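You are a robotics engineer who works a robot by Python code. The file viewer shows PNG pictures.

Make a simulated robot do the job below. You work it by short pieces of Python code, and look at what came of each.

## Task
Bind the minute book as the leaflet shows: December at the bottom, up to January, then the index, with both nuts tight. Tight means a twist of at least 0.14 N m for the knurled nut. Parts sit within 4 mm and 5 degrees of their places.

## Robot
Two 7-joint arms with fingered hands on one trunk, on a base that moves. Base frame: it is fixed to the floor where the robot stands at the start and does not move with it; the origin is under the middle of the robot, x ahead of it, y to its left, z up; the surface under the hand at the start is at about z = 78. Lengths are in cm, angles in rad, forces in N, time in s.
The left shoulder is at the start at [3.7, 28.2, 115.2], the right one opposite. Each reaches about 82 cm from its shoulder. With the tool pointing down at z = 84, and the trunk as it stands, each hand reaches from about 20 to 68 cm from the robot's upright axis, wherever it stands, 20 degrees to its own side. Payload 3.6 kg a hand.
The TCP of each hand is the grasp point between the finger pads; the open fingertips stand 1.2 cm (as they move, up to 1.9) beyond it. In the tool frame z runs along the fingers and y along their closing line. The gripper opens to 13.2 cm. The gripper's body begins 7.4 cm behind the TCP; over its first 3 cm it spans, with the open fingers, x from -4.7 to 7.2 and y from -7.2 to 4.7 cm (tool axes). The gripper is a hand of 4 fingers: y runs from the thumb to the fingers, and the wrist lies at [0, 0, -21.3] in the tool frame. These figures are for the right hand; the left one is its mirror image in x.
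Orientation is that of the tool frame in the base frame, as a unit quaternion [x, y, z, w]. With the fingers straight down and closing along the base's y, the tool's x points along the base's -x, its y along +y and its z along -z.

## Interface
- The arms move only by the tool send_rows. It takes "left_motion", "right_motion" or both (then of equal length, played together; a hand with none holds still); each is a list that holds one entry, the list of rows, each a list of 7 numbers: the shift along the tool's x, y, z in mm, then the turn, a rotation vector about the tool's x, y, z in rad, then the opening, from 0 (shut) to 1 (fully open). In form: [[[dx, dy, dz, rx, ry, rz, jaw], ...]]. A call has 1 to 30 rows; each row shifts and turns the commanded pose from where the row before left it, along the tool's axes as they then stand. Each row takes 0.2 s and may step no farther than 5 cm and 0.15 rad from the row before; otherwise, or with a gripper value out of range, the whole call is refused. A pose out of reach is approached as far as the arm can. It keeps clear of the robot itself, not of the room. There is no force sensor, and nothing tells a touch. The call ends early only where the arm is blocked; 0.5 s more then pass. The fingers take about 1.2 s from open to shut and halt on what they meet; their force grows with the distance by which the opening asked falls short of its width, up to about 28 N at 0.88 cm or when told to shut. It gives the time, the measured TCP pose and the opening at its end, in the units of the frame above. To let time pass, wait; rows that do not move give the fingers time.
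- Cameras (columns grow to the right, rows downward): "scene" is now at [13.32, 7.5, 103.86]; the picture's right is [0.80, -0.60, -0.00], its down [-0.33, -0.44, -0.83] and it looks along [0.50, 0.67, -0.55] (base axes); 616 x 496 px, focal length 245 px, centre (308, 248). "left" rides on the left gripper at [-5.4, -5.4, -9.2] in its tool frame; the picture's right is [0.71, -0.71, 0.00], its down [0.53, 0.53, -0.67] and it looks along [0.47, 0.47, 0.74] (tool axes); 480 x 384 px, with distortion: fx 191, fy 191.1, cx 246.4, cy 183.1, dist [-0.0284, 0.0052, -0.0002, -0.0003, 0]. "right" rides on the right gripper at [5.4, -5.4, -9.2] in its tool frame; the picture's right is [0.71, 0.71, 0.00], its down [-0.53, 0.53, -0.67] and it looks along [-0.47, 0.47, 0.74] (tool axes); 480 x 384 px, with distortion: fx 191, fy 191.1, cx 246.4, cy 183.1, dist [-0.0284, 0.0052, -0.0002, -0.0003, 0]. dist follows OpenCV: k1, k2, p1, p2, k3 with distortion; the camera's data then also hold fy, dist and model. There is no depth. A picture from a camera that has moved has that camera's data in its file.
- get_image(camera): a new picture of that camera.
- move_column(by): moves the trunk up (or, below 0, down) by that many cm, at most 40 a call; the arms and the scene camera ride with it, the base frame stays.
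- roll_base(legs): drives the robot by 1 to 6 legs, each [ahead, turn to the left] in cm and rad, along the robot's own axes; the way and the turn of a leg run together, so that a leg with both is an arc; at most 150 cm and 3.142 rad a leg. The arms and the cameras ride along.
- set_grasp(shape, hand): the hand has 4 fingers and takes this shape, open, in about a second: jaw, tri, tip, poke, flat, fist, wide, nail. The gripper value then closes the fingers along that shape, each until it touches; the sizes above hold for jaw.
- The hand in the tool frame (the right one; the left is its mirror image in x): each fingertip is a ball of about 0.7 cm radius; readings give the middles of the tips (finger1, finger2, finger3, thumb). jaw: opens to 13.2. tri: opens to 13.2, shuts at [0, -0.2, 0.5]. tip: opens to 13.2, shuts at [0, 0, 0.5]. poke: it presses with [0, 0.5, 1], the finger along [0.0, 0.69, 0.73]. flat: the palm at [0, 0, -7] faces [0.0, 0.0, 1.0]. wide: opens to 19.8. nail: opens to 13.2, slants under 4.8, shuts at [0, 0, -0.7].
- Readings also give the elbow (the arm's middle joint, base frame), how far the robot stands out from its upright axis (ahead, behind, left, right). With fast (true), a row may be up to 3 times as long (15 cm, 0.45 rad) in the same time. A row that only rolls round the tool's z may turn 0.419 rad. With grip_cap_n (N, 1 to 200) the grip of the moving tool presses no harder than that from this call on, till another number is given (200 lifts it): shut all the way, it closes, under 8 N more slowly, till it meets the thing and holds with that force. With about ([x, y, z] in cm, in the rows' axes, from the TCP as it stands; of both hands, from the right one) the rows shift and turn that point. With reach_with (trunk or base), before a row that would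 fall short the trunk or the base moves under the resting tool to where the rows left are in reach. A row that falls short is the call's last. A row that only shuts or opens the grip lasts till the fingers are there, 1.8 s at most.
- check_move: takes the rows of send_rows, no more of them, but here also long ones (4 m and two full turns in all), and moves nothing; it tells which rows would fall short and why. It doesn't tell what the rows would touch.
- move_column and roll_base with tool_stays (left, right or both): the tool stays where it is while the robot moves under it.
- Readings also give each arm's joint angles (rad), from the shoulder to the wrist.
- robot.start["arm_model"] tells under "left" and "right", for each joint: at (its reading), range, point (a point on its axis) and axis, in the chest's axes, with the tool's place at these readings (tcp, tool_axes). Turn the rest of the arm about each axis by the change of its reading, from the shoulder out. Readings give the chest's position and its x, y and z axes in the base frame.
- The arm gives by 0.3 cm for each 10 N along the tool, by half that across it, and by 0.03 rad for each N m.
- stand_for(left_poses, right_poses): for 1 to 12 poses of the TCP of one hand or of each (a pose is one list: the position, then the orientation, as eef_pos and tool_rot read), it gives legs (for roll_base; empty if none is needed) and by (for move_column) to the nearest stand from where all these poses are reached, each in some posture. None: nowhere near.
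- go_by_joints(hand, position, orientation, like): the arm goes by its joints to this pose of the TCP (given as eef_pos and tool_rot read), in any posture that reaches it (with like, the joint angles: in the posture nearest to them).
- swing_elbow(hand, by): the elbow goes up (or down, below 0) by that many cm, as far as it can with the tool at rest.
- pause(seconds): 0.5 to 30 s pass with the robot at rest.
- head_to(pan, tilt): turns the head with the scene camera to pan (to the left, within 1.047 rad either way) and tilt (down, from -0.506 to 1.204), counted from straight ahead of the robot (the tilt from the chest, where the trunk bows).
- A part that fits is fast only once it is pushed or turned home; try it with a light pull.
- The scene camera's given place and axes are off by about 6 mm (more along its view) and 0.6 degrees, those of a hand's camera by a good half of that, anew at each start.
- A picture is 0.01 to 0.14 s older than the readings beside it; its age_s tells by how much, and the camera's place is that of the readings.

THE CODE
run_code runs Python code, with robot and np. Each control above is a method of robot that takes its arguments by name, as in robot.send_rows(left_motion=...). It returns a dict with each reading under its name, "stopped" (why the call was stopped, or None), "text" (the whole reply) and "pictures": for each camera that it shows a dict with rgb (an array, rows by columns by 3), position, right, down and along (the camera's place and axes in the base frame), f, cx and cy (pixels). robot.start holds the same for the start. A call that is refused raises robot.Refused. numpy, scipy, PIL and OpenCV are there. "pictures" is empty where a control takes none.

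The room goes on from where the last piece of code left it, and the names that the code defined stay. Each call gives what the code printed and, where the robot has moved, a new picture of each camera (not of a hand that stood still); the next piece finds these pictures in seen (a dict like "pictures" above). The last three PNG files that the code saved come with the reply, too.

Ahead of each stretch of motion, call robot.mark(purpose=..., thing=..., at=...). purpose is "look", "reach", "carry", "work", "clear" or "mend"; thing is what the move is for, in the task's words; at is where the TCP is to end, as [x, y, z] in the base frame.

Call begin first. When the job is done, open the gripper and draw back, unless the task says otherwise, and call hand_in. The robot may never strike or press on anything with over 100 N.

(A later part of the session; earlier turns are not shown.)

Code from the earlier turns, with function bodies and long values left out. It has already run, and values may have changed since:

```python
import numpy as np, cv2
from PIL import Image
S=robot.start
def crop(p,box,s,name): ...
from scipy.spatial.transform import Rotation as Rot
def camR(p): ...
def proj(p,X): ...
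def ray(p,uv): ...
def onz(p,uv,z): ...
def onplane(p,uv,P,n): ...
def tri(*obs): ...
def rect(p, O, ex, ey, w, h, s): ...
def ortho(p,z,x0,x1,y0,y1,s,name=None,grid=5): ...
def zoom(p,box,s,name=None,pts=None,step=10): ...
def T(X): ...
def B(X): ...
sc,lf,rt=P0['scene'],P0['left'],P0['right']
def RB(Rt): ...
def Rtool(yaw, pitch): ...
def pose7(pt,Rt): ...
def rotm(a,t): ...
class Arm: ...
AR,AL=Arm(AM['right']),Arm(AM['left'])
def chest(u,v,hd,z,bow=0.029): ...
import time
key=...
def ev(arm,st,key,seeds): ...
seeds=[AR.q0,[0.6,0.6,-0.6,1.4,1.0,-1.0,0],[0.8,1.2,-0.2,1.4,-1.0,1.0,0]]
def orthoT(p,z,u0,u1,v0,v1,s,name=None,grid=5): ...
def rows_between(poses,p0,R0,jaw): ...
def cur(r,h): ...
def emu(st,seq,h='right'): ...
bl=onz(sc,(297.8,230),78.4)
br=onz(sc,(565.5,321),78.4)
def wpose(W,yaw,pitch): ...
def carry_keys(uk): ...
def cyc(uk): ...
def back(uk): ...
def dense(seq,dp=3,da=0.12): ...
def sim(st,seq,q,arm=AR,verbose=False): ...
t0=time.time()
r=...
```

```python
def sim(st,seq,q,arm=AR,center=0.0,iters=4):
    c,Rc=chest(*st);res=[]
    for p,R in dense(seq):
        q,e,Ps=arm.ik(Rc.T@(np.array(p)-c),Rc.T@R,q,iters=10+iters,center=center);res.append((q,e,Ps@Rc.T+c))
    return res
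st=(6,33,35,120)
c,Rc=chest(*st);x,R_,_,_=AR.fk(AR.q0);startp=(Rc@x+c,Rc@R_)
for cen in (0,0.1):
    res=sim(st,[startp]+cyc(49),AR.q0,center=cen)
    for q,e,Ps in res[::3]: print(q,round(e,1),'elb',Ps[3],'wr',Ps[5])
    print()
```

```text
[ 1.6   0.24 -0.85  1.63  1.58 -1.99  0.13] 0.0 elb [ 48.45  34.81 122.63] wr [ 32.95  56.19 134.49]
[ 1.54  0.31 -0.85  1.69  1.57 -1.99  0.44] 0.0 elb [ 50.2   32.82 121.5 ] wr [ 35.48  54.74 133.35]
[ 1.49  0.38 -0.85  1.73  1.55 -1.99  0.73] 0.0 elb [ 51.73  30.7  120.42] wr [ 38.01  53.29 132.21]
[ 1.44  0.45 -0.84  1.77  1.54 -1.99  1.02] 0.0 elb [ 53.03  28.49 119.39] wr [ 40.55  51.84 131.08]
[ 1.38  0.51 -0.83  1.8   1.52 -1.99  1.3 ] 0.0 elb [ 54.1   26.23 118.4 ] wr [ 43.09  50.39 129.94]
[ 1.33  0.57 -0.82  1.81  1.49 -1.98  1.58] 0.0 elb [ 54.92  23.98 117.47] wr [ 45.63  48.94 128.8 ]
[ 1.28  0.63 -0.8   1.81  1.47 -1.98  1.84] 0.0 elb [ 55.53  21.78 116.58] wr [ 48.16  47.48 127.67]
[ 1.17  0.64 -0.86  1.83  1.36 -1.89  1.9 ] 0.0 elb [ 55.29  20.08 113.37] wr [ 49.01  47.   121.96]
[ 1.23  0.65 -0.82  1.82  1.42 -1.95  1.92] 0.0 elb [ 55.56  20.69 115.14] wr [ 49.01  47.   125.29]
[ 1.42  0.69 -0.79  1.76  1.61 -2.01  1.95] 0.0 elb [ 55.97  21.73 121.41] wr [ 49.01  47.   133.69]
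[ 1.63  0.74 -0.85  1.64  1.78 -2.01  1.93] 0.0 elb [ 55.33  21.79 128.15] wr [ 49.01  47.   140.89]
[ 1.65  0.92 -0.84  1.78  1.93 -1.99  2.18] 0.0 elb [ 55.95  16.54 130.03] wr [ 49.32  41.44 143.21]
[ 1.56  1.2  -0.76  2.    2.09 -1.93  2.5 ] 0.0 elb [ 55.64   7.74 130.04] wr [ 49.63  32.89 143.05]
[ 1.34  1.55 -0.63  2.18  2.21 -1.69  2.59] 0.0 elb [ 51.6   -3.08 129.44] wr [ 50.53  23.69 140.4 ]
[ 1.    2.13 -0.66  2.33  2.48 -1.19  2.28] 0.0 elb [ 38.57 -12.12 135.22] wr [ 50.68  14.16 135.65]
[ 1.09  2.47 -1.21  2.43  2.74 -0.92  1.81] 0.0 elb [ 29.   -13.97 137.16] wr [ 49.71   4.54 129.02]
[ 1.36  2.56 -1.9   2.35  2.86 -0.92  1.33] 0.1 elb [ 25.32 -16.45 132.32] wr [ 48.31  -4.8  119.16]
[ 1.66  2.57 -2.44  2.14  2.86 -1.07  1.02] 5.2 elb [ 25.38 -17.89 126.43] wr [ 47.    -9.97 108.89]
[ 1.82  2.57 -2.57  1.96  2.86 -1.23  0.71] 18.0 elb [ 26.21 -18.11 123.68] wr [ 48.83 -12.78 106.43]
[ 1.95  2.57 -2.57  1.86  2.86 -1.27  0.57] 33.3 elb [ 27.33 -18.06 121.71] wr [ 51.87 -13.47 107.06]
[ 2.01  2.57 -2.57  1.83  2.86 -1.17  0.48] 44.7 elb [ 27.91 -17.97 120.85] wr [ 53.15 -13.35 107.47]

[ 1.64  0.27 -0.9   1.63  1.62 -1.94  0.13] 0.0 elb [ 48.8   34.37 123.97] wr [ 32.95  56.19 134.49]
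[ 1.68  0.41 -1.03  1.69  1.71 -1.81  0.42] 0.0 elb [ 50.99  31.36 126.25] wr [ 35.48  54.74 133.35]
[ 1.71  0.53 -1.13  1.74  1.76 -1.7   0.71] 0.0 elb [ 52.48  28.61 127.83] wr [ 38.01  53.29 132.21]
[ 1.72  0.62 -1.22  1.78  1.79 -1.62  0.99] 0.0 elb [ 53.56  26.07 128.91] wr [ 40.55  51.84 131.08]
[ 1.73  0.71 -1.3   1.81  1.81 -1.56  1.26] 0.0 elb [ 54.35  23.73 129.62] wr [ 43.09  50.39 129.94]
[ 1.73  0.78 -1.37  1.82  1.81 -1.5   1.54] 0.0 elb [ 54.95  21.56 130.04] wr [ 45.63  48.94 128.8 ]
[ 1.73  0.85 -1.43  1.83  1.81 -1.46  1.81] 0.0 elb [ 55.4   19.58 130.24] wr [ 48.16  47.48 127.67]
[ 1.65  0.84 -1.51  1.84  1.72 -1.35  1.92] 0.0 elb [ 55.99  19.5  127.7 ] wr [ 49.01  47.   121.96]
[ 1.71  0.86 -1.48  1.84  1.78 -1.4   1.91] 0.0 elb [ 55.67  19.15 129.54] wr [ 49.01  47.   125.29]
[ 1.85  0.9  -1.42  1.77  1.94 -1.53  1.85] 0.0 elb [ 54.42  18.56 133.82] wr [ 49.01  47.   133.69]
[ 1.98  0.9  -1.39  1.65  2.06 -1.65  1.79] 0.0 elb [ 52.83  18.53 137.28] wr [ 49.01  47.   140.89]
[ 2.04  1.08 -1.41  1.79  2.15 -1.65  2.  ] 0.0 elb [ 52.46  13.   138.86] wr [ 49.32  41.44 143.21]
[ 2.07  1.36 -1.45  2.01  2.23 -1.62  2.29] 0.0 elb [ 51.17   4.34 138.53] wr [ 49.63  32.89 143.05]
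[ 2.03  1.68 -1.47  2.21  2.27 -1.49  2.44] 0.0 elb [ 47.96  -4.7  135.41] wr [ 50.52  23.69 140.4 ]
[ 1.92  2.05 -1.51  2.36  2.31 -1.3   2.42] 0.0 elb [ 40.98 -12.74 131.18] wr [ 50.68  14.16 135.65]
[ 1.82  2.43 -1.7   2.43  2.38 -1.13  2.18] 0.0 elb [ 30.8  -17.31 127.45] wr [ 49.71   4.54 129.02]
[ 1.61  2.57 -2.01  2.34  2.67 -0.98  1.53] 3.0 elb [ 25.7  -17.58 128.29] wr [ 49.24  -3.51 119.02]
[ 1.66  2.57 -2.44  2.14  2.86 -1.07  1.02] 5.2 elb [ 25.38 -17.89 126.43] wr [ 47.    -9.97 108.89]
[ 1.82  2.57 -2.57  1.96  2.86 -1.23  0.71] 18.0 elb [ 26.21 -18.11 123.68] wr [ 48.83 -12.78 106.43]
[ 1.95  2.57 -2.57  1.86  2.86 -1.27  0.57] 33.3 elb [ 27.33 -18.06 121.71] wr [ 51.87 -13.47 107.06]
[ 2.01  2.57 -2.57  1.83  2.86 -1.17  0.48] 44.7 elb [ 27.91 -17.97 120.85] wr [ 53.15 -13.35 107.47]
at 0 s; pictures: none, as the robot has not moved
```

```python
def brot(a,t):
    K=np.zeros(a.shape[:-1]+(3,3));K[...,0,1]=-a[...,2];K[...,0,2]=a[...,1];K[...,1,0]=a[...,2];K[...,1,2]=-a[...,0];K[...,2,0]=-a[...,1];K[...,2,1]=a[...,0]
    return np.eye(3)+np.sin(t)[...,None,None]*K+(1-np.cos(t))[...,None,None]*(K@K)
def bfk(arm,q):
    N=len(q);R=np.tile(np.eye(3),(N,1,1));t=np.zeros((N,3));Ps=np.zeros((N,7,3));As=np.zeros((N,7,3))
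    for i in range(7):
        p=R@arm.P[i]+t;a=R@arm.A[i];Ps[:,i]=p;As[:,i]=a
        Q=brot(a,q[:,i]-arm.q0[i]);R=Q@R;t=np.einsum('nij,nj->ni',Q,t-p)+p
    return R@arm.tcp+t,R@arm.R0,Ps,As
def bik(arm,p,R,q,iters,cen,cit=None):
    mid=arm.lim.mean(1);half=(arm.lim[:,1]-arm.lim[:,0])/2
    for it in range(iters):
        x,Rx,Ps,As=bfk(arm,q)
        e=np.c_[(p-x)/30,Rot.from_matrix(R@Rx.transpose(0,2,1)).as_rotvec()]
        J=np.concatenate([np.cross(As,x[:,None]-Ps)/30,As],2).transpose(0,2,1)
        Ji=J.transpose(0,2,1)@np.linalg.inv(J@J.transpose(0,2,1)+1e-4*np.eye(6))
        z=(q-mid)/half;g=-z**5/half*np.reshape(cen,(-1,1))*(1 if it<(cit if cit is not None else iters-1) else 0)
        dq=np.einsum('nij,nj->ni',Ji,e-np.einsum('nij,nj->ni',J,g))+g
        m=np.abs(dq).max(1,keepdims=True);dq*=np.minimum(1,0.4/(m+1e-9))
        q=np.clip(q+dq,arm.lim[:,0],arm.lim[:,1])
    x,Rx,Ps,As=bfk(arm,q)
    return q,np.linalg.norm(p-x,axis=1)+30*np.linalg.norm(Rot.from_matrix(R@Rx.transpose(0,2,1)).as_rotvec(),axis=1),Ps
R00=np.array([[0,1,0],[1,0,0],[0,0,-1]],float).T
def bR(yaw,pitch):
    return Rot.from_euler('z',np.reshape(yaw,(-1,1)),degrees=True).as_matrix()@R00@Rot.from_euler('x',np.reshape(pitch,(-1,1)),degrees=True).as_matrix()
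def sdbox(X,lo,hi):
    d=np.maximum(np.array(lo)-X,X-np.array(hi));return np.linalg.norm(np.maximum(d,0),axis=-1)+np.minimum(d.max(-1),0)
def sd_leaf(X):
    a=(X[...,0]-51.5)*.5+(X[...,2]-78.4)*.866;n=(X[...,0]-51.5)*.866-(X[...,2]-78.4)*.5
    return sdbox(np.stack([a,X[...,1],n],-1),[-1,-12.6,0],[30.7,30.5,1])
BOARD=np.array([[x,0,z] for x in (-7.5,0,7.5) for z in (-2,5,12,19.7)])
HAND=np.array([[9.6,0,-1],[-9.6,0,-1],[5.4,-5.4,-9.5],[0,0,-10],[0,0,-21.3]]);HR=np.array([1,1,2.5,5,5])
from scipy.special import comb
def bez(C,t):
    n=C.shape[1]-1;w=np.array([comb(n,i)*t**i*(1-t)**(n-i) for i in range(n+1)]);return np.einsum('i,nij->nj',w,C)
def evalpaths(ST,C,qseed,cen,nt=24,detail=False):
    # ST (N,4), C (N,k,5) control points: wrist xyz,yaw,pitch
    N=len(ST);Rc=Rot.from_euler('ZY',np.c_[np.radians(ST[:,2]),np.full(N,.029)]).as_matrix();hd=np.radians(ST[:,2])
    c=np.c_[ST[:,0]+.87*np.cos(hd),ST[:,1]+.87*np.sin(hd),ST[:,3]]
    head=np.c_[ST[:,0]+7.8*np.cos(hd)+9*np.cos(hd-1.0),ST[:,1]+7.8*np.sin(hd)+9*np.sin(hd-1.0),ST[:,3]-11]
    q=np.tile(qseed,(N,1));marg=np.full(N,9.);err=np.zeros(N);clr=np.full(N,99.);L=np.zeros(N);q2=np.zeros(N);log=[]
    seq=[(C[:,0]-[0,0,dz,0,0],'lift') for dz in (24,16,8)]+[(bez(C,t),'c') for t in np.linspace(0,1,nt)]+[(C[:,-1]-[0,0,5,0,0],'d'),(C[:,-1]-[0,0,9,0,5],'d')]
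    for i,(X,kind) in enumerate(seq):
        R=bR(X[:,3],X[:,4]);p=X[:,:3]+21.3*R[:,:,2]
        qn,e,Ps=bik(AR,np.einsum('nji,nj->ni',Rc,p-c),Rc.transpose(0,2,1)@R,q,14 if i==0 else 3,np.full(N,0.1) if i==0 else cen)
        if i:L+=np.linalg.norm(qn-q,axis=1)
        q=qn;m=np.minimum(q-AR.lim[:,0],AR.lim[:,1]-q);marg=np.minimum(marg,m.min(1));err=np.maximum(err,e);q2=np.maximum(q2,q[:,1])
        Pw=np.einsum('nij,nkj->nki',Rc,Ps)+c[:,None]
        arm=np.stack([Pw[:,3],(Pw[:,3]+Pw[:,5])/2,(Pw[:,3]+Pw[:,1])/2],1)
        cl=np.minimum(np.minimum(sd_leaf(arm),sdbox(arm,[29,38,0],[72,55,101.5])),sdbox(arm,[26,-99,0],[200,200,79])).min(1)-6
        if kind=='c':
            Bp=p[:,None]+np.einsum('nij,kj->nki',R,BOARD);Hp=p[:,None]+np.einsum('nij,kj->nki',R,HAND)
            for Pn,rr,ex in((Bp,0,1.5),(Hp,HR,0)):
                d=np.minimum(sd_leaf(Pn),sdbox(Pn,[29,38,0],[72,55,101.5])+ex*(1+max(0,1-i/8)))
                d=np.minimum(d,np.linalg.norm(Pn-head[:,None],axis=-1)-7);d=np.minimum(d,np.linalg.norm(Pn[...,:2]-ST[:,None,:2],axis=-1)-15)
                d=np.minimum(d,sdbox(Pn,[30,0,0],[48,26,86.8]))
                cl=np.minimum(cl,(d-rr).min(1))
        clr=np.minimum(clr,cl)
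        if detail:log.append((X,q,Pw,e,cl))
    return (marg,err,clr,L,q2)+((log,) if detail else ())
def mkC(v,uk):
    N=len(v);C=np.zeros((N,5,5));C[:,0]=[uk,47,143.3,0,0];C[:,4]=[39,-15.6,95,-90,85]
    C[:,1:4]=v.reshape(N,3,5);C[:,1,0]+=(uk-50)*.6
    return C
def score(V,qseed):
    tot=0
    N=len(V);uks=(31,49,67);cens=(0.0,0.15)
    ST=np.concatenate([V[:,:4]]*6);C=np.concatenate([mkC(V[:,4:],uk) for uk in uks for _ in cens]);cen=np.concatenate([np.full(N,c_) for _ in uks for c_ in cens])
    marg,err,clr,L,q2=evalpaths(ST,C,qseed,cen,nt=18)
    s=np.minimum(marg,.25)*4-np.minimum(err,20)*.3+np.minimum(clr-3,0)*.3-L*.05-np.maximum(q2-1.5,0)*1.5
    s=s.reshape(6,N);return .5*s.min(0)+.5*s.mean(0)-np.maximum(26.5-np.hypot(V[:,0]-26.4,V[:,1]-51.3),0)*.3
def cem(mu,sd,qseed,lo,hi,N=150,iters=14,seed=0):
    rng=np.random.default_rng(seed)
    for it in range(iters):
        V=np.clip(mu+sd*rng.standard_normal((N,len(mu))),lo,hi);V[0]=mu;s=score(V,qseed);o=np.argsort(-s)[:N//8]
        mu=V[o].mean(0);sd=.6*V[o].std(0)+.45*sd
    return V[o[0]],s[o[0]],sd
mu=np.array([6,35,30,120, 52,35,145,-45,10, 58,10,130,-80,60, 45,-15,110,-90,85],float)
sd=np.array([2,5,10,5]+[7,10,6,25,20]*3,float)
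lo=np.array([-5,10,0,105]+[-99,-99,0,-180,-30]*3,float);hi=np.array([7,55,60,135]+[99,99,170,60,110]*3,float)
t0=time.time()
qA=np.array([1.5,.6,-1.3,1.6,1.5,-1.5,1.8])
bestA=cem(mu,sd,qA,lo,hi,iters=10);print(bestA[:2],time.time()-t0)
```

```text
(array([   6.25,   31.88,   29.32,  134.74,   60.26,   36.79,  144.13,  -36.87,   28.77,   71.94,   50.13,  139.46,  -70.62,   93.6 ,   47.95,    0.01,  104.19,
       -108.74,  106.78]), np.float64(0.6818565252954898)) 16.015394687652588
at 0 s; pictures: none, as the robot has not moved
```

```python
def show(V,uk,qseed,cen=0.1,step=2):
    o=evalpaths(V[None,:4],mkC(V[None,4:],uk),qseed,np.array([cen]),detail=True)
    print('marg,err,clr,L,q2',np.array([a[0] for a in o[:5]]))
    if step:
        for X,q,Pw,e,cl in o[5][::step]:print(X[0].round(0),q[0],Pw[0,3].round(0),cl.round(1))
def emuV(V,uk):
    C=mkC(V[None,4:],uk);ks=[bez(C,t)[0] for t in np.linspace(0,1,9)];ks=[wpose(k[:3],k[3],k[4]) for k in ks]
    seq=[([uk,47,106],Rtool(0,0)),([uk,47,98],Rtool(0,0))]+ks+[([39,5.6,88],Rtool(-90,85)),([39,5.6,83],Rtool(-90,80)),([39,1,83.5],Rtool(-90,80))]+ks[::-1]+[([uk,47,98],Rtool(0,0))]
    return emu(V[:4],seq)['text'].split('\n')[0][:170]
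show(bestA[0],49,qA)
for uk in(31,49,67):print(emuV(bestA[0],uk))
out={}
for z in (118,125):
    lo2,hi2=lo.copy(),hi.copy();hi2[3]=z
    m=bestA[0].copy();m[3]=z
    out[z]=cem(m,sd*.7,qA,lo2,hi2,iters=10);print(z,out[z][:2])
    for uk in(31,49,67):show(out[z][0],uk,qA,step=0);print(emuV(out[z][0],uk))
```

```text
marg,err,clr,L,q2 [0.37 0.   3.24 5.99 0.99]
[ 49.  47. 119.   0.   0.] [ 1.27  0.49 -1.47  1.51  1.33 -1.3   1.8 ] [ 53.  20. 128.] [16.5]
[ 49.  47. 135.   0.   0.] [ 1.5   0.63 -1.3   1.67  1.57 -1.52  1.85] [ 54.  19. 137.] [28.1]
[ 51.  45. 143.  -6.   5.] [ 1.6   0.71 -1.2   1.66  1.79 -1.62  1.91] [ 54.  17. 141.] [3.3]
[ 54.  43. 143. -19.  18.] [ 1.53  0.77 -1.15  1.63  1.94 -1.55  2.03] [ 55.  15. 139.] [4.3]
[ 57.  42. 142. -31.  32.] [ 1.45  0.79 -1.09  1.59  2.05 -1.41  2.14] [ 55.  13. 137.] [6.8]
[ 59.  39. 139. -43.  46.] [ 1.33  0.82 -1.01  1.6   2.12 -1.21  2.23] [ 55.  11. 134.] [10.7]
[ 60.  36. 135. -55.  60.] [ 1.18  0.86 -0.93  1.66  2.14 -0.97  2.27] [ 55.   8. 131.] [15.9]
[ 60.  31. 131. -66.  72.] [ 0.96  0.93 -0.83  1.79  2.15 -0.72  2.25] [ 53.   3. 127.] [17.9]
[ 58.  25. 125. -76.  81.] [ 0.66  0.99 -0.68  1.92  2.2  -0.52  2.11] [ 50.  -3. 122.] [16.8]
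[ 55.  17. 118. -84.  89.] [ 0.24  0.96 -0.43  2.01  2.29 -0.5   1.83] [ 42.  -8. 117.] [12.9]
[ 51.   9. 112. -90.  93.] [-0.16  0.83 -0.16  2.01  2.39 -0.68  1.53] [ 31. -12. 113.] [8.6]
[ 47.  -0. 105. -94.  94.] [-0.44  0.7   0.01  1.88  2.47 -0.96  1.28] [ 23. -14. 113.] [7.4]
[ 43.  -9.  99. -94.  91.] [-0.57  0.65  0.08  1.65  2.48 -1.24  1.08] [ 18. -15. 114.] [6.9]
[ 39. -16.  95. -90.  85.] [-0.6   0.66  0.08  1.39  2.41 -1.46  0.9 ] [ 18. -15. 114.] [3.4]
[ 39. -16.  86. -90.  80.] [-0.34  0.57 -0.02  0.85  2.28 -1.56  0.66] [ 23. -10. 110.] [12.8]
every row is in reach
every row is in reach
every row is in reach
118 (array([   7.  ,   31.58,   33.5 ,  118.  ,   53.56,   37.59,  142.93,  -77.02,   13.07,   80.54,   64.27,  141.7 ,  -40.66,  101.68,   51.15,   -3.44,  102.54,
       -102.51,  105.42]), np.float64(-0.018898297306341863))
marg,err,clr,L,q2 [0.19 0.   2.96 6.77 1.26]
every row is in reach
marg,err,clr,L,q2 [0.14 0.   2.96 6.87 1.3 ]
every row is in reach
marg,err,clr,L,q2 [0.06 0.   2.96 7.59 1.26]
every row is in reach
125 (array([   6.66,   30.68,   33.52,  125.  ,   53.34,   38.73,  143.81,  -70.15,    3.53,   79.04,   65.52,  143.46,  -31.43,  101.36,   47.45,   -2.32,   99.42,
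       -104.85,  101.64]), np.float64(0.45749730308547065))
marg,err,clr,L,q2 [0.26 0.   2.81 6.36 1.11]
every row is in reach
marg,err,clr,L,q2 [0.24 0.   2.81 6.36 1.15]
every row is in reach
marg,err,clr,L,q2 [0.19 0.   2.81 6.83 1.13]
every row is in reach
at 0 s; pictures: scene
```

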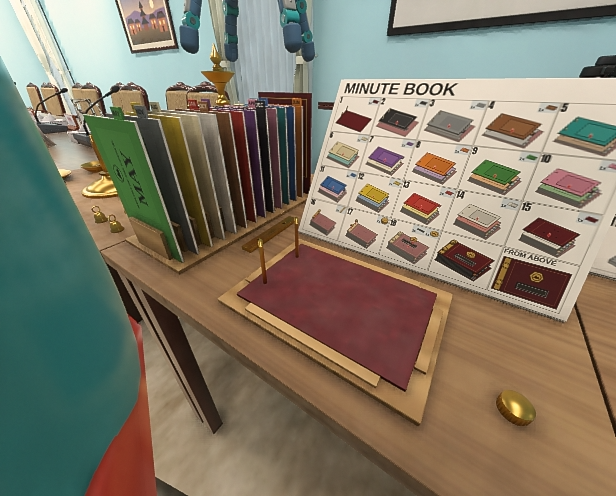

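```python
up=np.array([.5,0,.866]);O=np.array([51.3,30.6,78.4])
im=rect(sc,B(O+up*31),B([0,-1,0]),B(-up),44,31.5,32);Image.fromarray(im).save('a.png')
im=rect(sc,B(O+up*15+[0,-16,0]),B([0,-1,0]),B(-up),28,15,52);Image.fromarray(im).save('b.png')
zoom(sc,(485,245,580,315),14,'c.png')
```

```text
at 0 s; pictures: a.png, b.png, c.png
```

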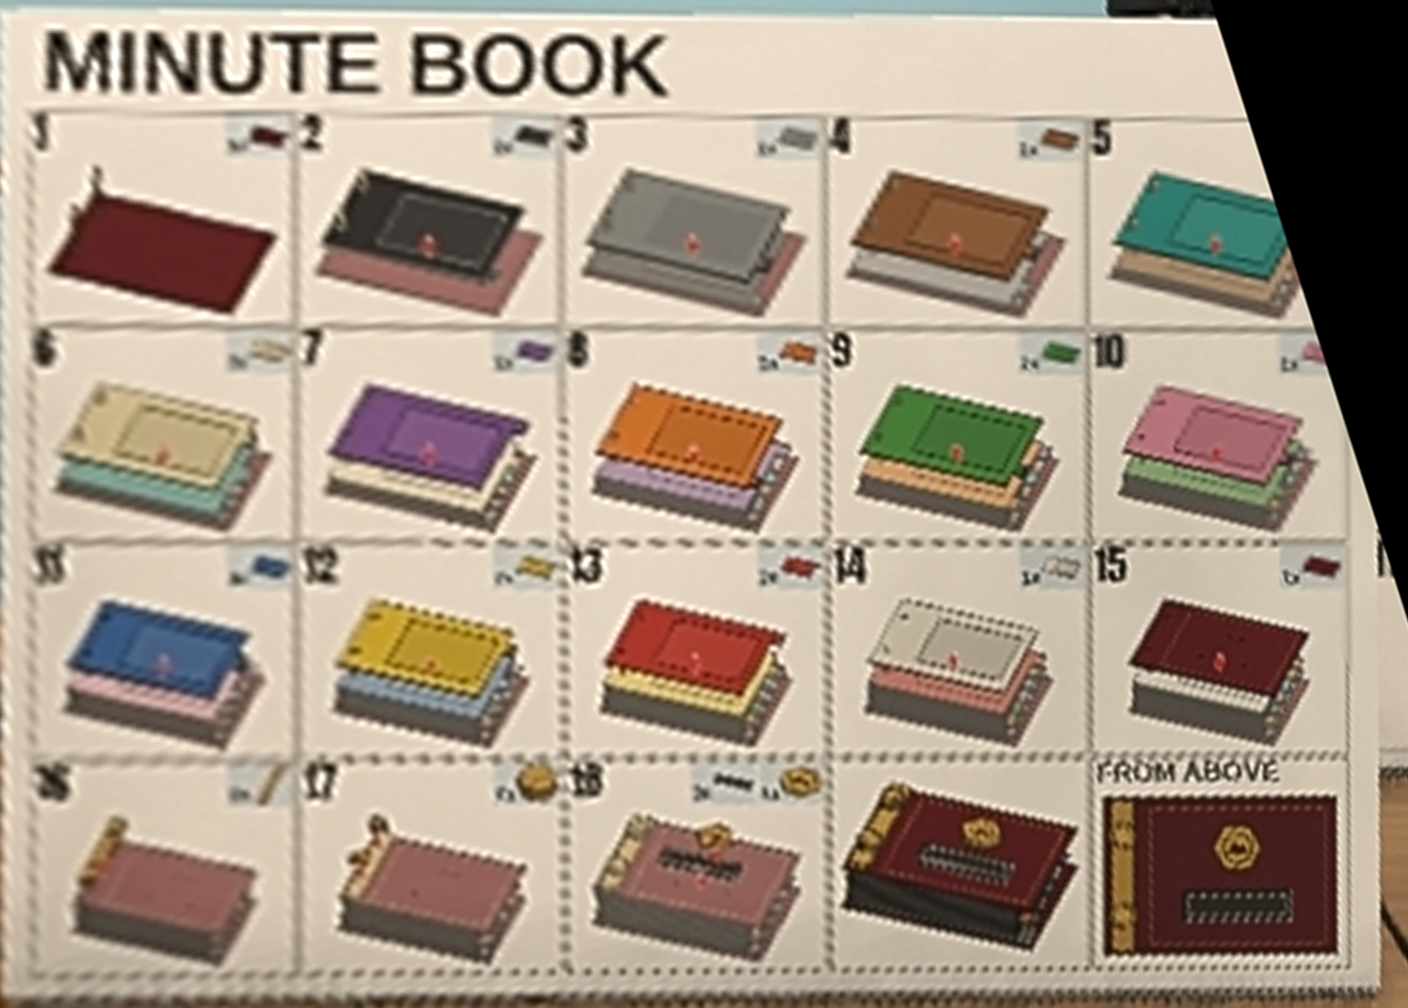

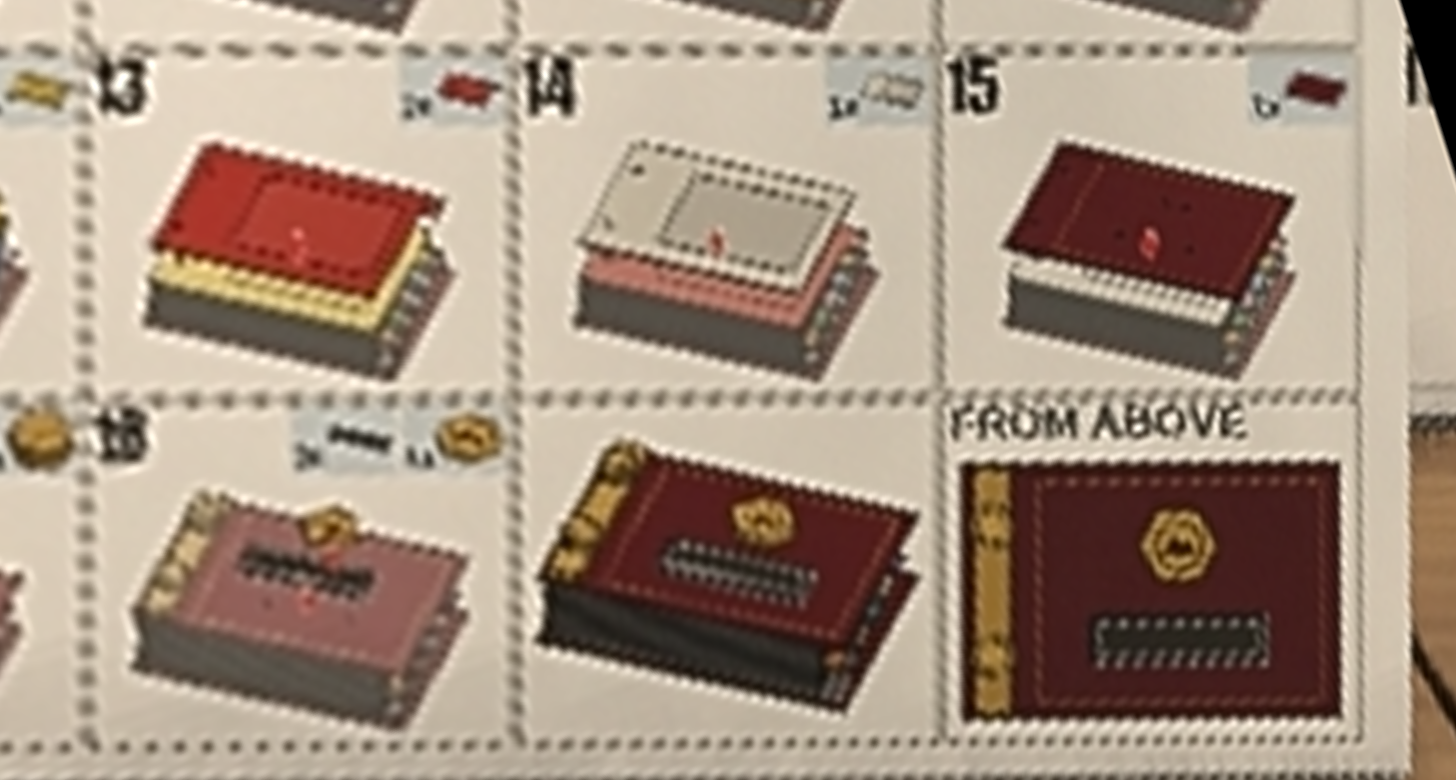

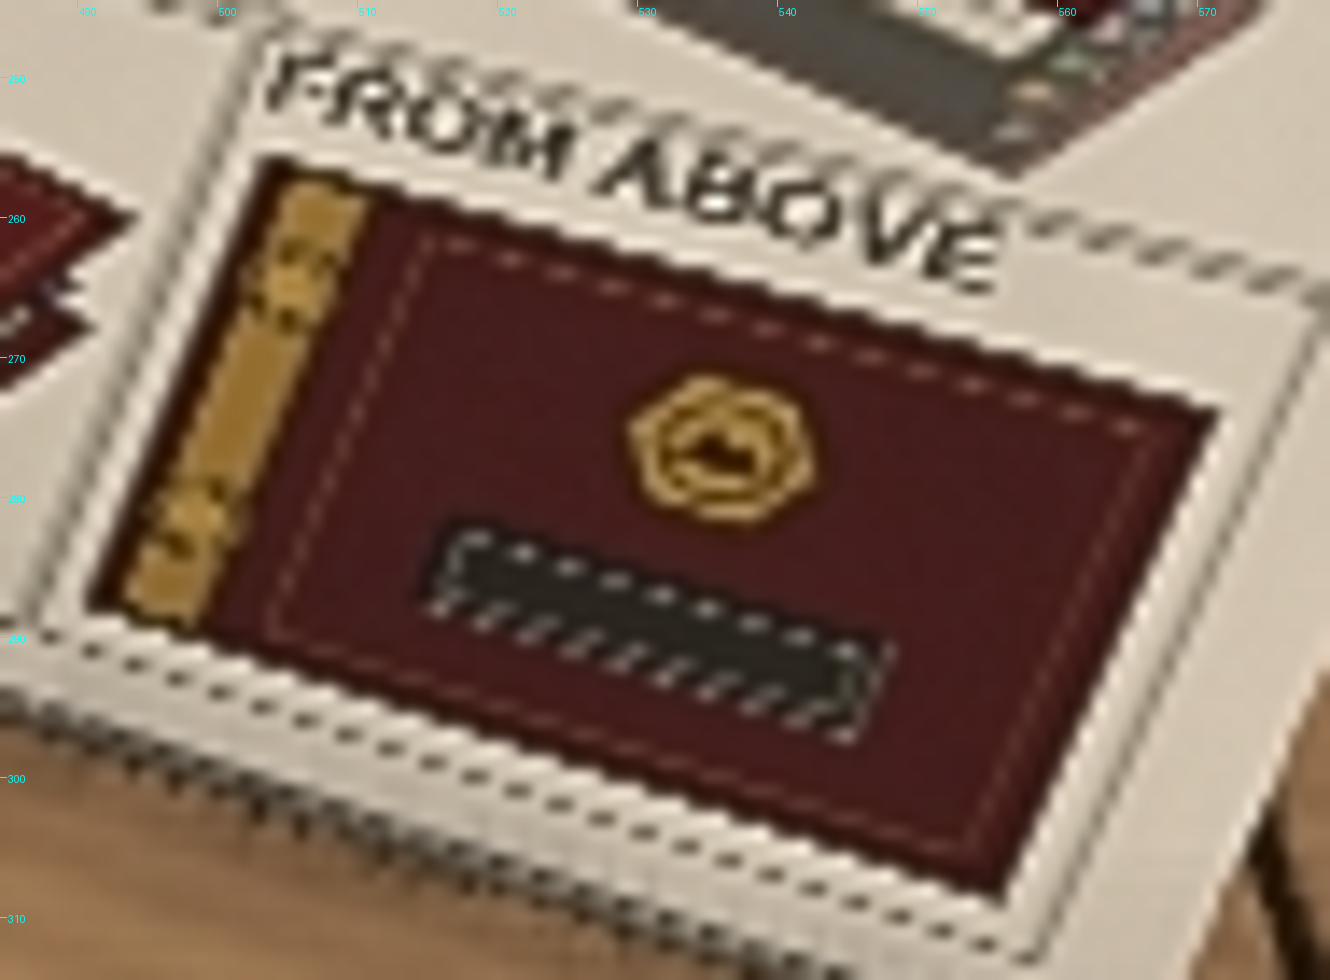

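```python
LOG=[]
def rec(r,tag=''):
    global last
    last=r;LOG.append((tag,r));return r
def snap(cam,tag=''):
    r=robot.get_image(camera=cam);rec(r,tag);return r['pictures'][cam]
rec(S,'start')
robot.mark(purpose='look',thing='parts of the minute book behind the leaflet',at=[35.3,3.6,121.8])
r=rec(robot.move_column(by=14),'col');print(r['text'])
P1={c:snap(c,'col') for c in('scene','left','right')}
print(last.keys())
```

```text
t: 2.5
left_eef_pos: [31.18, 40.44, 121.16]
left_tool_rot: [0.0, 1.0, 0.0, -0.001]
left_width: 13.2
left_shape: jaw
left_fingertips: [[-7.27, -0.01, 0.54], [-0.06, 7.27, 0.51], [7.34, 0.0, 0.5], [0.02, -7.35, 0.54]]
left_joint angles: [0.621, 1.641, -0.173, 2.175, -1.23, 1.845, -0.763]
left_elbow: [9.89, 58.37, 133.67]
right_eef_pos: [35.29, 3.66, 121.69]
right_tool_rot: [-0.001, 1.0, 0.0, -0.001]
right_width: 13.18
right_shape: jaw
right_fingertips: [[7.23, -0.07, 0.56], [-0.05, 7.2, 0.46], [-7.16, -0.01, 0.44], [-0.02, -7.28, 0.52]]
right_joint angles: [1.569, 0.229, -0.848, 1.614, 1.564, -1.995, 0.105]
right_elbow: [35.12, -22.67, 131.22]
trunk travel left (down, up): [-56.5, 11.1]
robot x, y, heading: [-0.22, 0.02, -0.007]
stands out: [43.3, 25.0, 65.2, 34.7]
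chest position: [0.25, 0.06, 128.9]
chest axes: [[1.0, 0.0, -0.0041], [0.0, 1.0, -0.0002], [0.0041, 0.0002, 1.0]]
head pan, tilt: [0.925, 0.583]
dict_keys(['stopped', 'text', 'taken', 'pictures'])
at 2 s; pictures: scene, right, left
```

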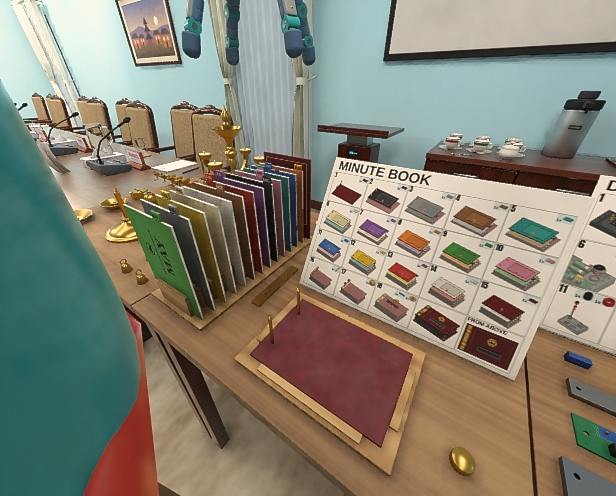

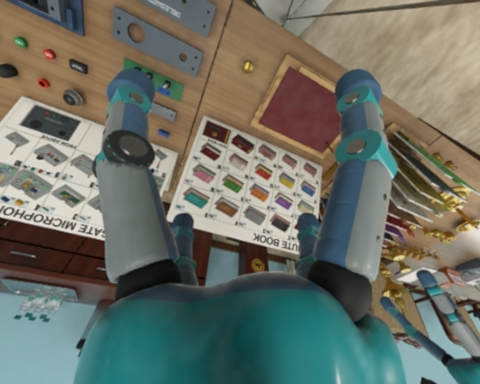

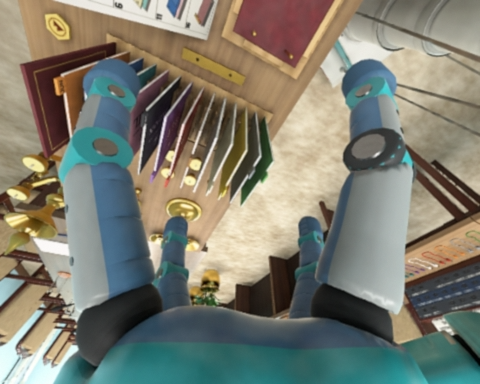

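```python
state=r
zoom(P1['scene'],(70,90,330,340),5.5,'a.png',step=20)
zoom(P1['left'],(0,0,280,280),5,'b.png',step=20)
zoom(P1['left'],(280,0,480,280),5,'c.png',step=20)
```

```text
at 2 s; pictures: a.png, b.png, c.png
```

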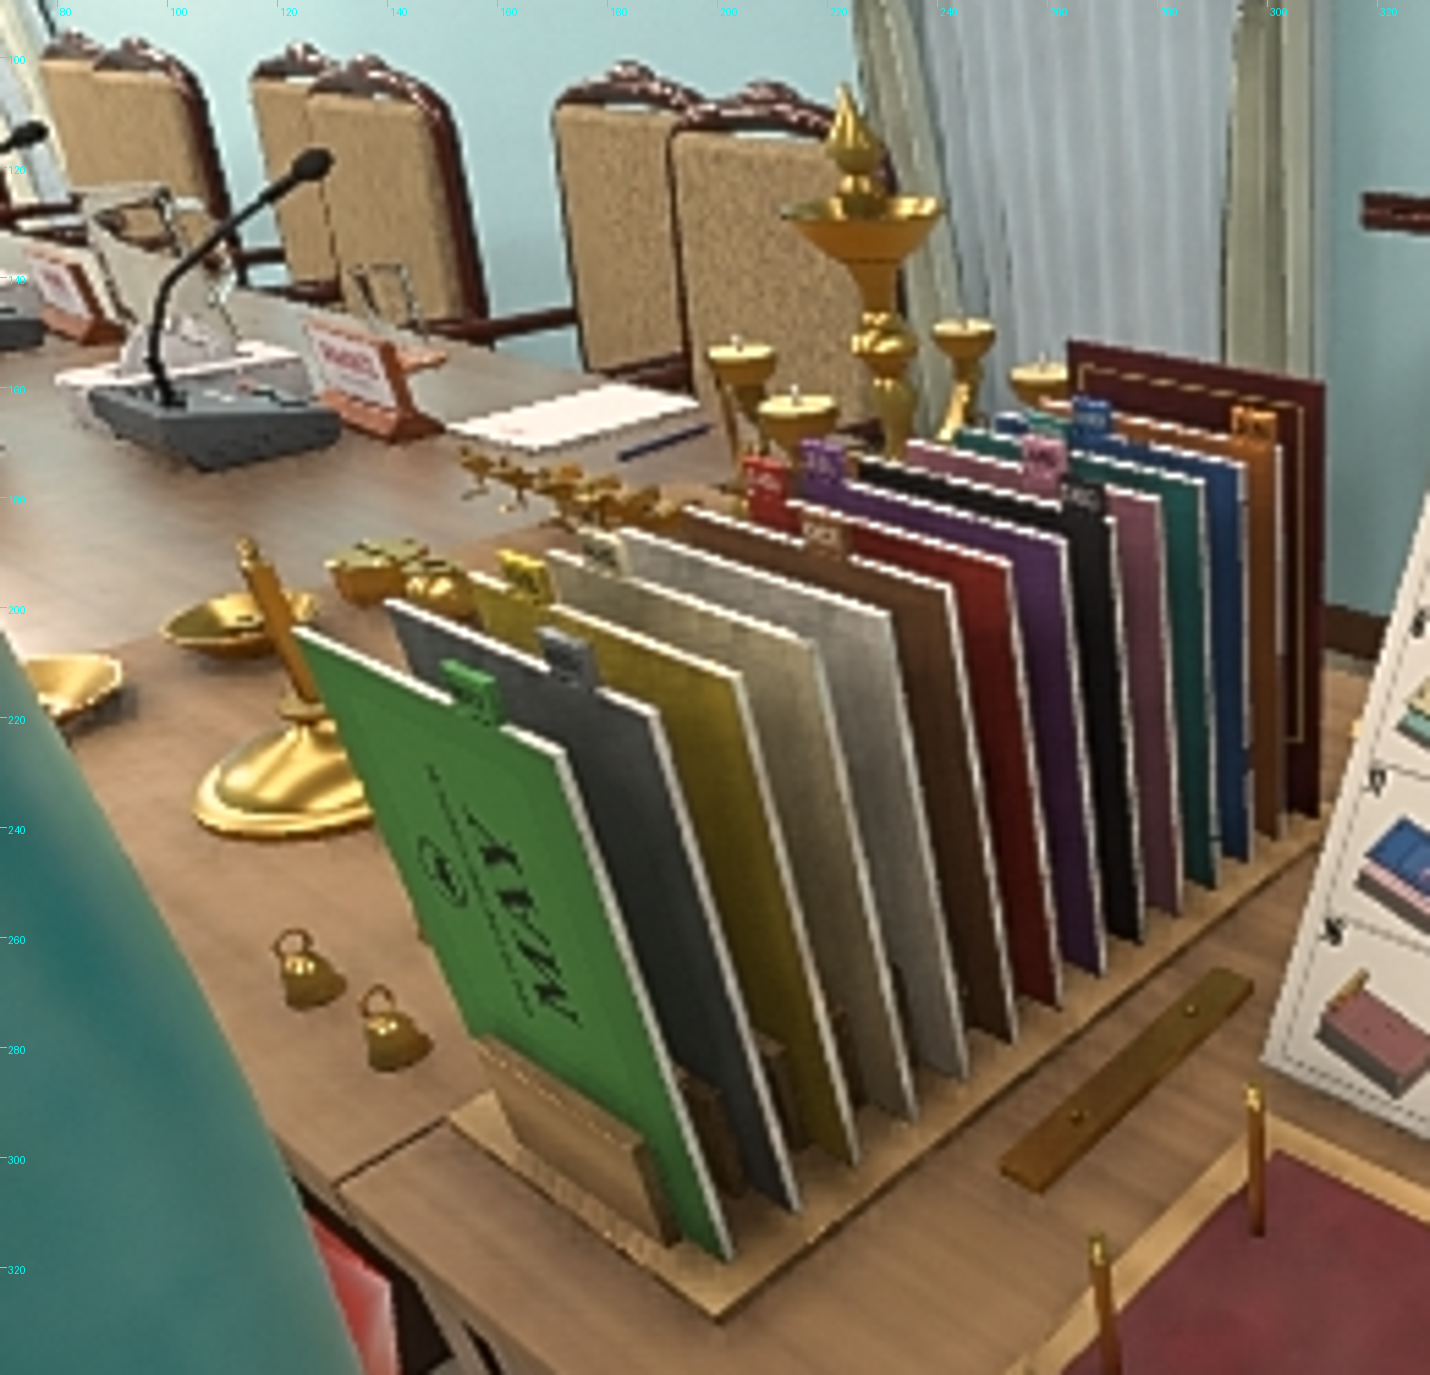

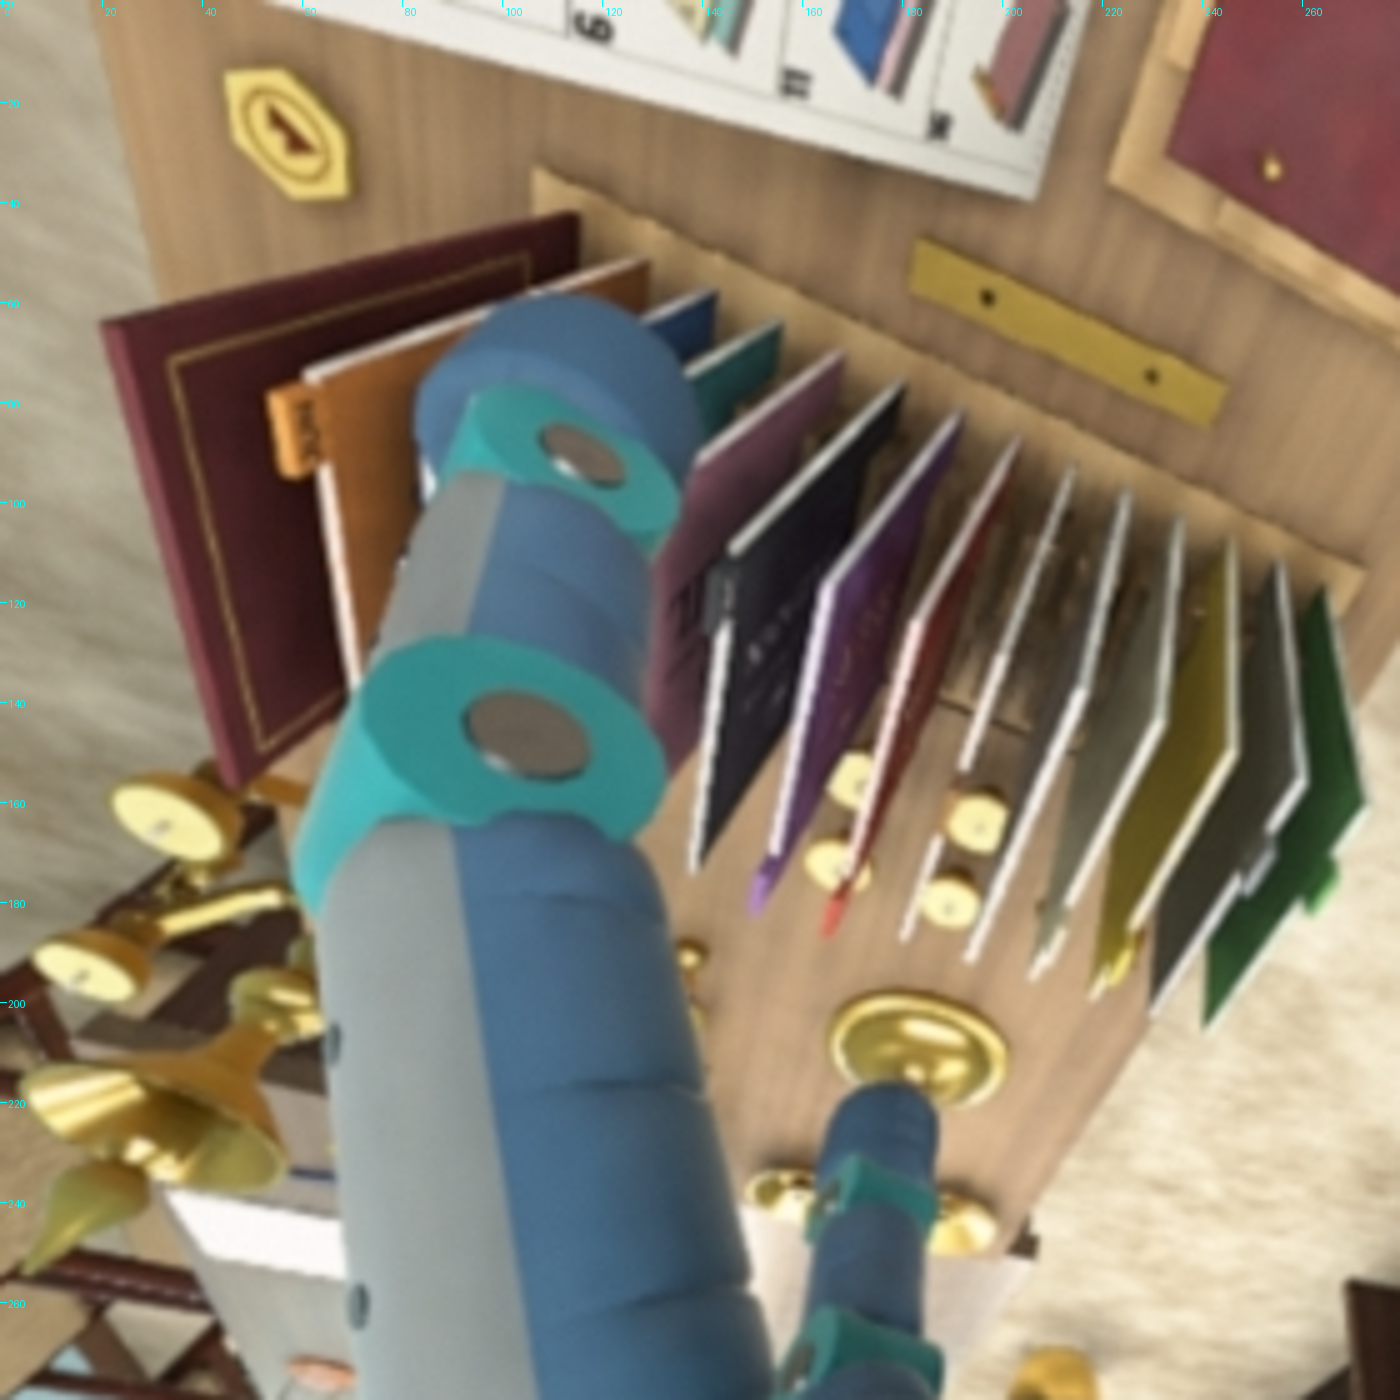

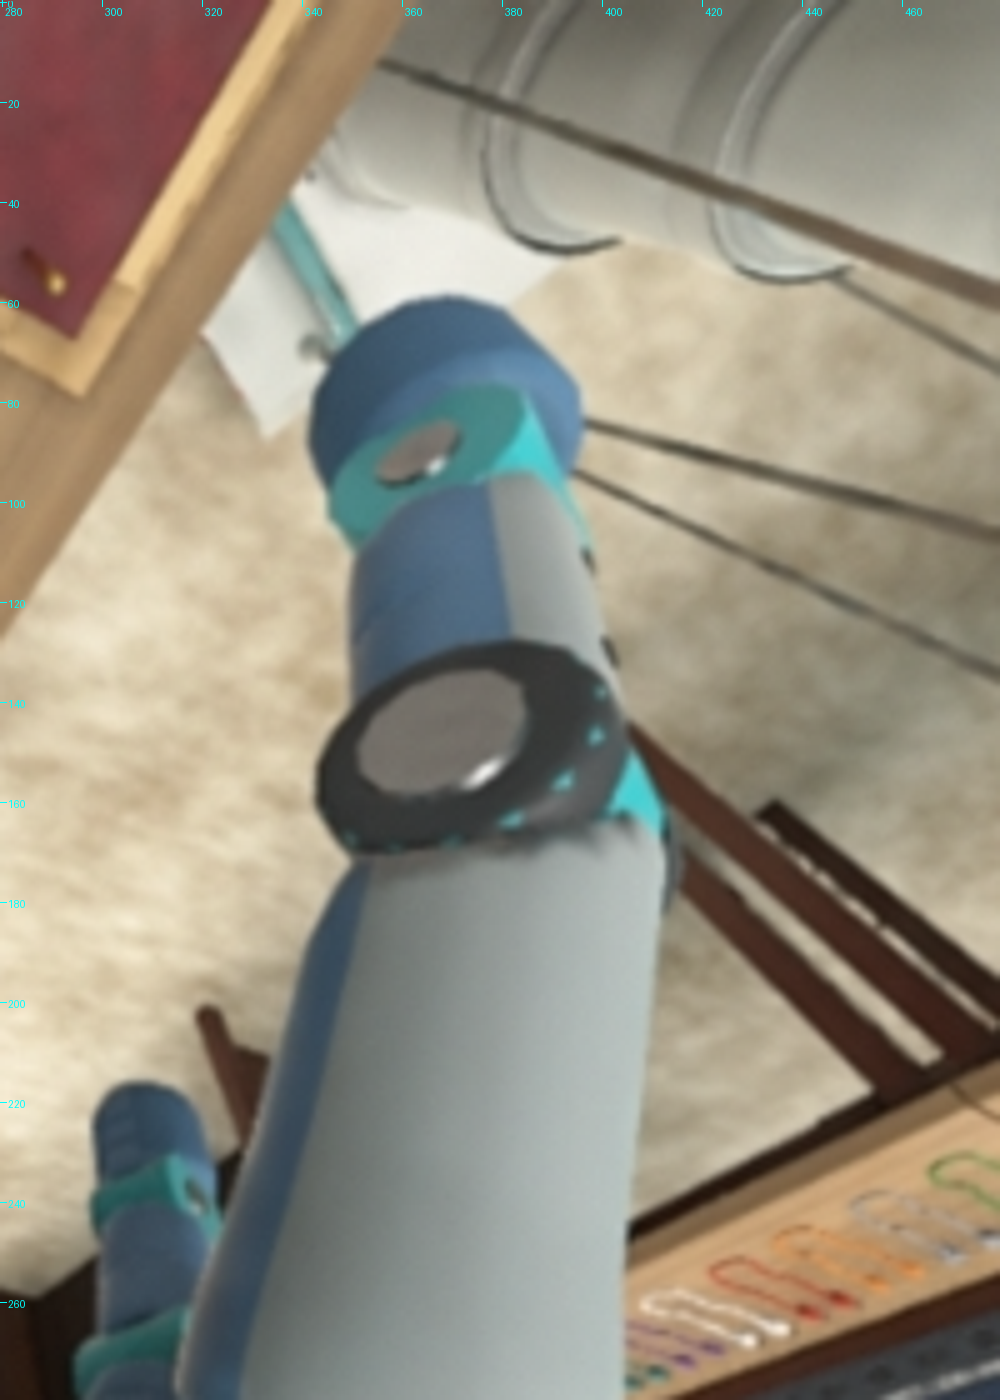

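```python
s1,l1,r1=P1['scene'],P1['left'],P1['right']
print('lamp tip',T(tri((s1,(222.5,104.5)),(l1,(4.5,254)))[0]),T(tri((s1,(222.5,104.5)),(sc,(214,44)))[0]))
print('lamp dish',T(tri((s1,(226,127.5)),(l1,(30,225)))[0]))
print('lamp cup',T(tri((s1,(258.5,158)),(l1,(33,163)))[0]))
print('seal',T(onz(l1,(56.5,26),78.6)),'table back',T(onz(l1,(20,5),78)),T(onz(l1,(30,53),78)))
print('stem top',T(tri((s1,(114,187)),(sc,(91,133)))[0]))
for z in (5,15,25): print(z,'base corner',onz(l1,(332,87),z),onz(l1,(320,66),z),onz(l1,(392,51),z),'R',onz(r1,(288,36),z),onz(rt,(300,36),z),onz(rt,(340,0),z))
print('easel feet',T(onz(l1,(320,202),0)),T(onz(l1,(432,161),0)))
print('easel board',T(tri((l1,(470,231)),(lf,(478,268)))[0]))
zoom(r1,(230,0,400,80),7,'a.png')
```

```text
lamp tip [ 72.52  74.19 113.02] [ 71.24  72.79 113.4 ]
lamp dish [ 72.76  74.27 106.46]
lamp cup [76.03 64.17 97.74]
seal [81.21 41.15 78.6 ] table back [87.86 40.71 78.  ] [88.   49.89 78.  ]
stem top [39.92 87.74 93.84]
5 base corner [-24.85  21.75   5.  ] [-9.68 21.05  5.  ] [-31.3  -11.59   5.  ] R [20.3  19.82  5.  ] [17.51 21.35  5.  ] [-2.08 22.99  5.  ]
15 base corner [-19.97  22.82  15.  ] [-6.   22.17 15.  ] [-25.9   -7.87  15.  ] R [21.06 18.11 15.  ] [18.62 19.29 15.  ] [ 0.78 20.78 15.  ]
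25 base corner [-15.08  23.88  25.  ] [-2.32 23.29 25.  ] [-20.5   -4.14  25.  ] R [21.82 16.4  25.  ] [19.72 17.23 25.  ] [ 3.63 18.57 25.  ]
easel feet [-85.55 116.95   0.  ] [-137.63   33.95    0.  ]
easel board [-48.78  39.56  92.07]
at 2 s; pictures: a.png
```

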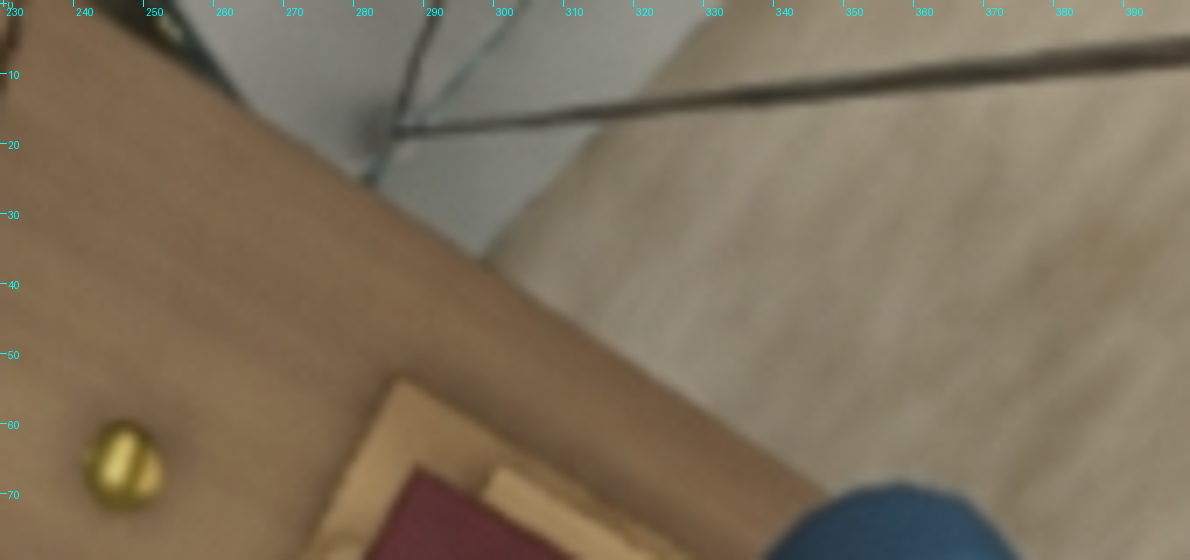

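```python
zoom(lf,(380,130,480,340),6,'a.png',step=10)
zoom(l1,(380,130,480,340),6,'b.png',step=10)
```

```text
at 2 s; pictures: a.png, b.png
```

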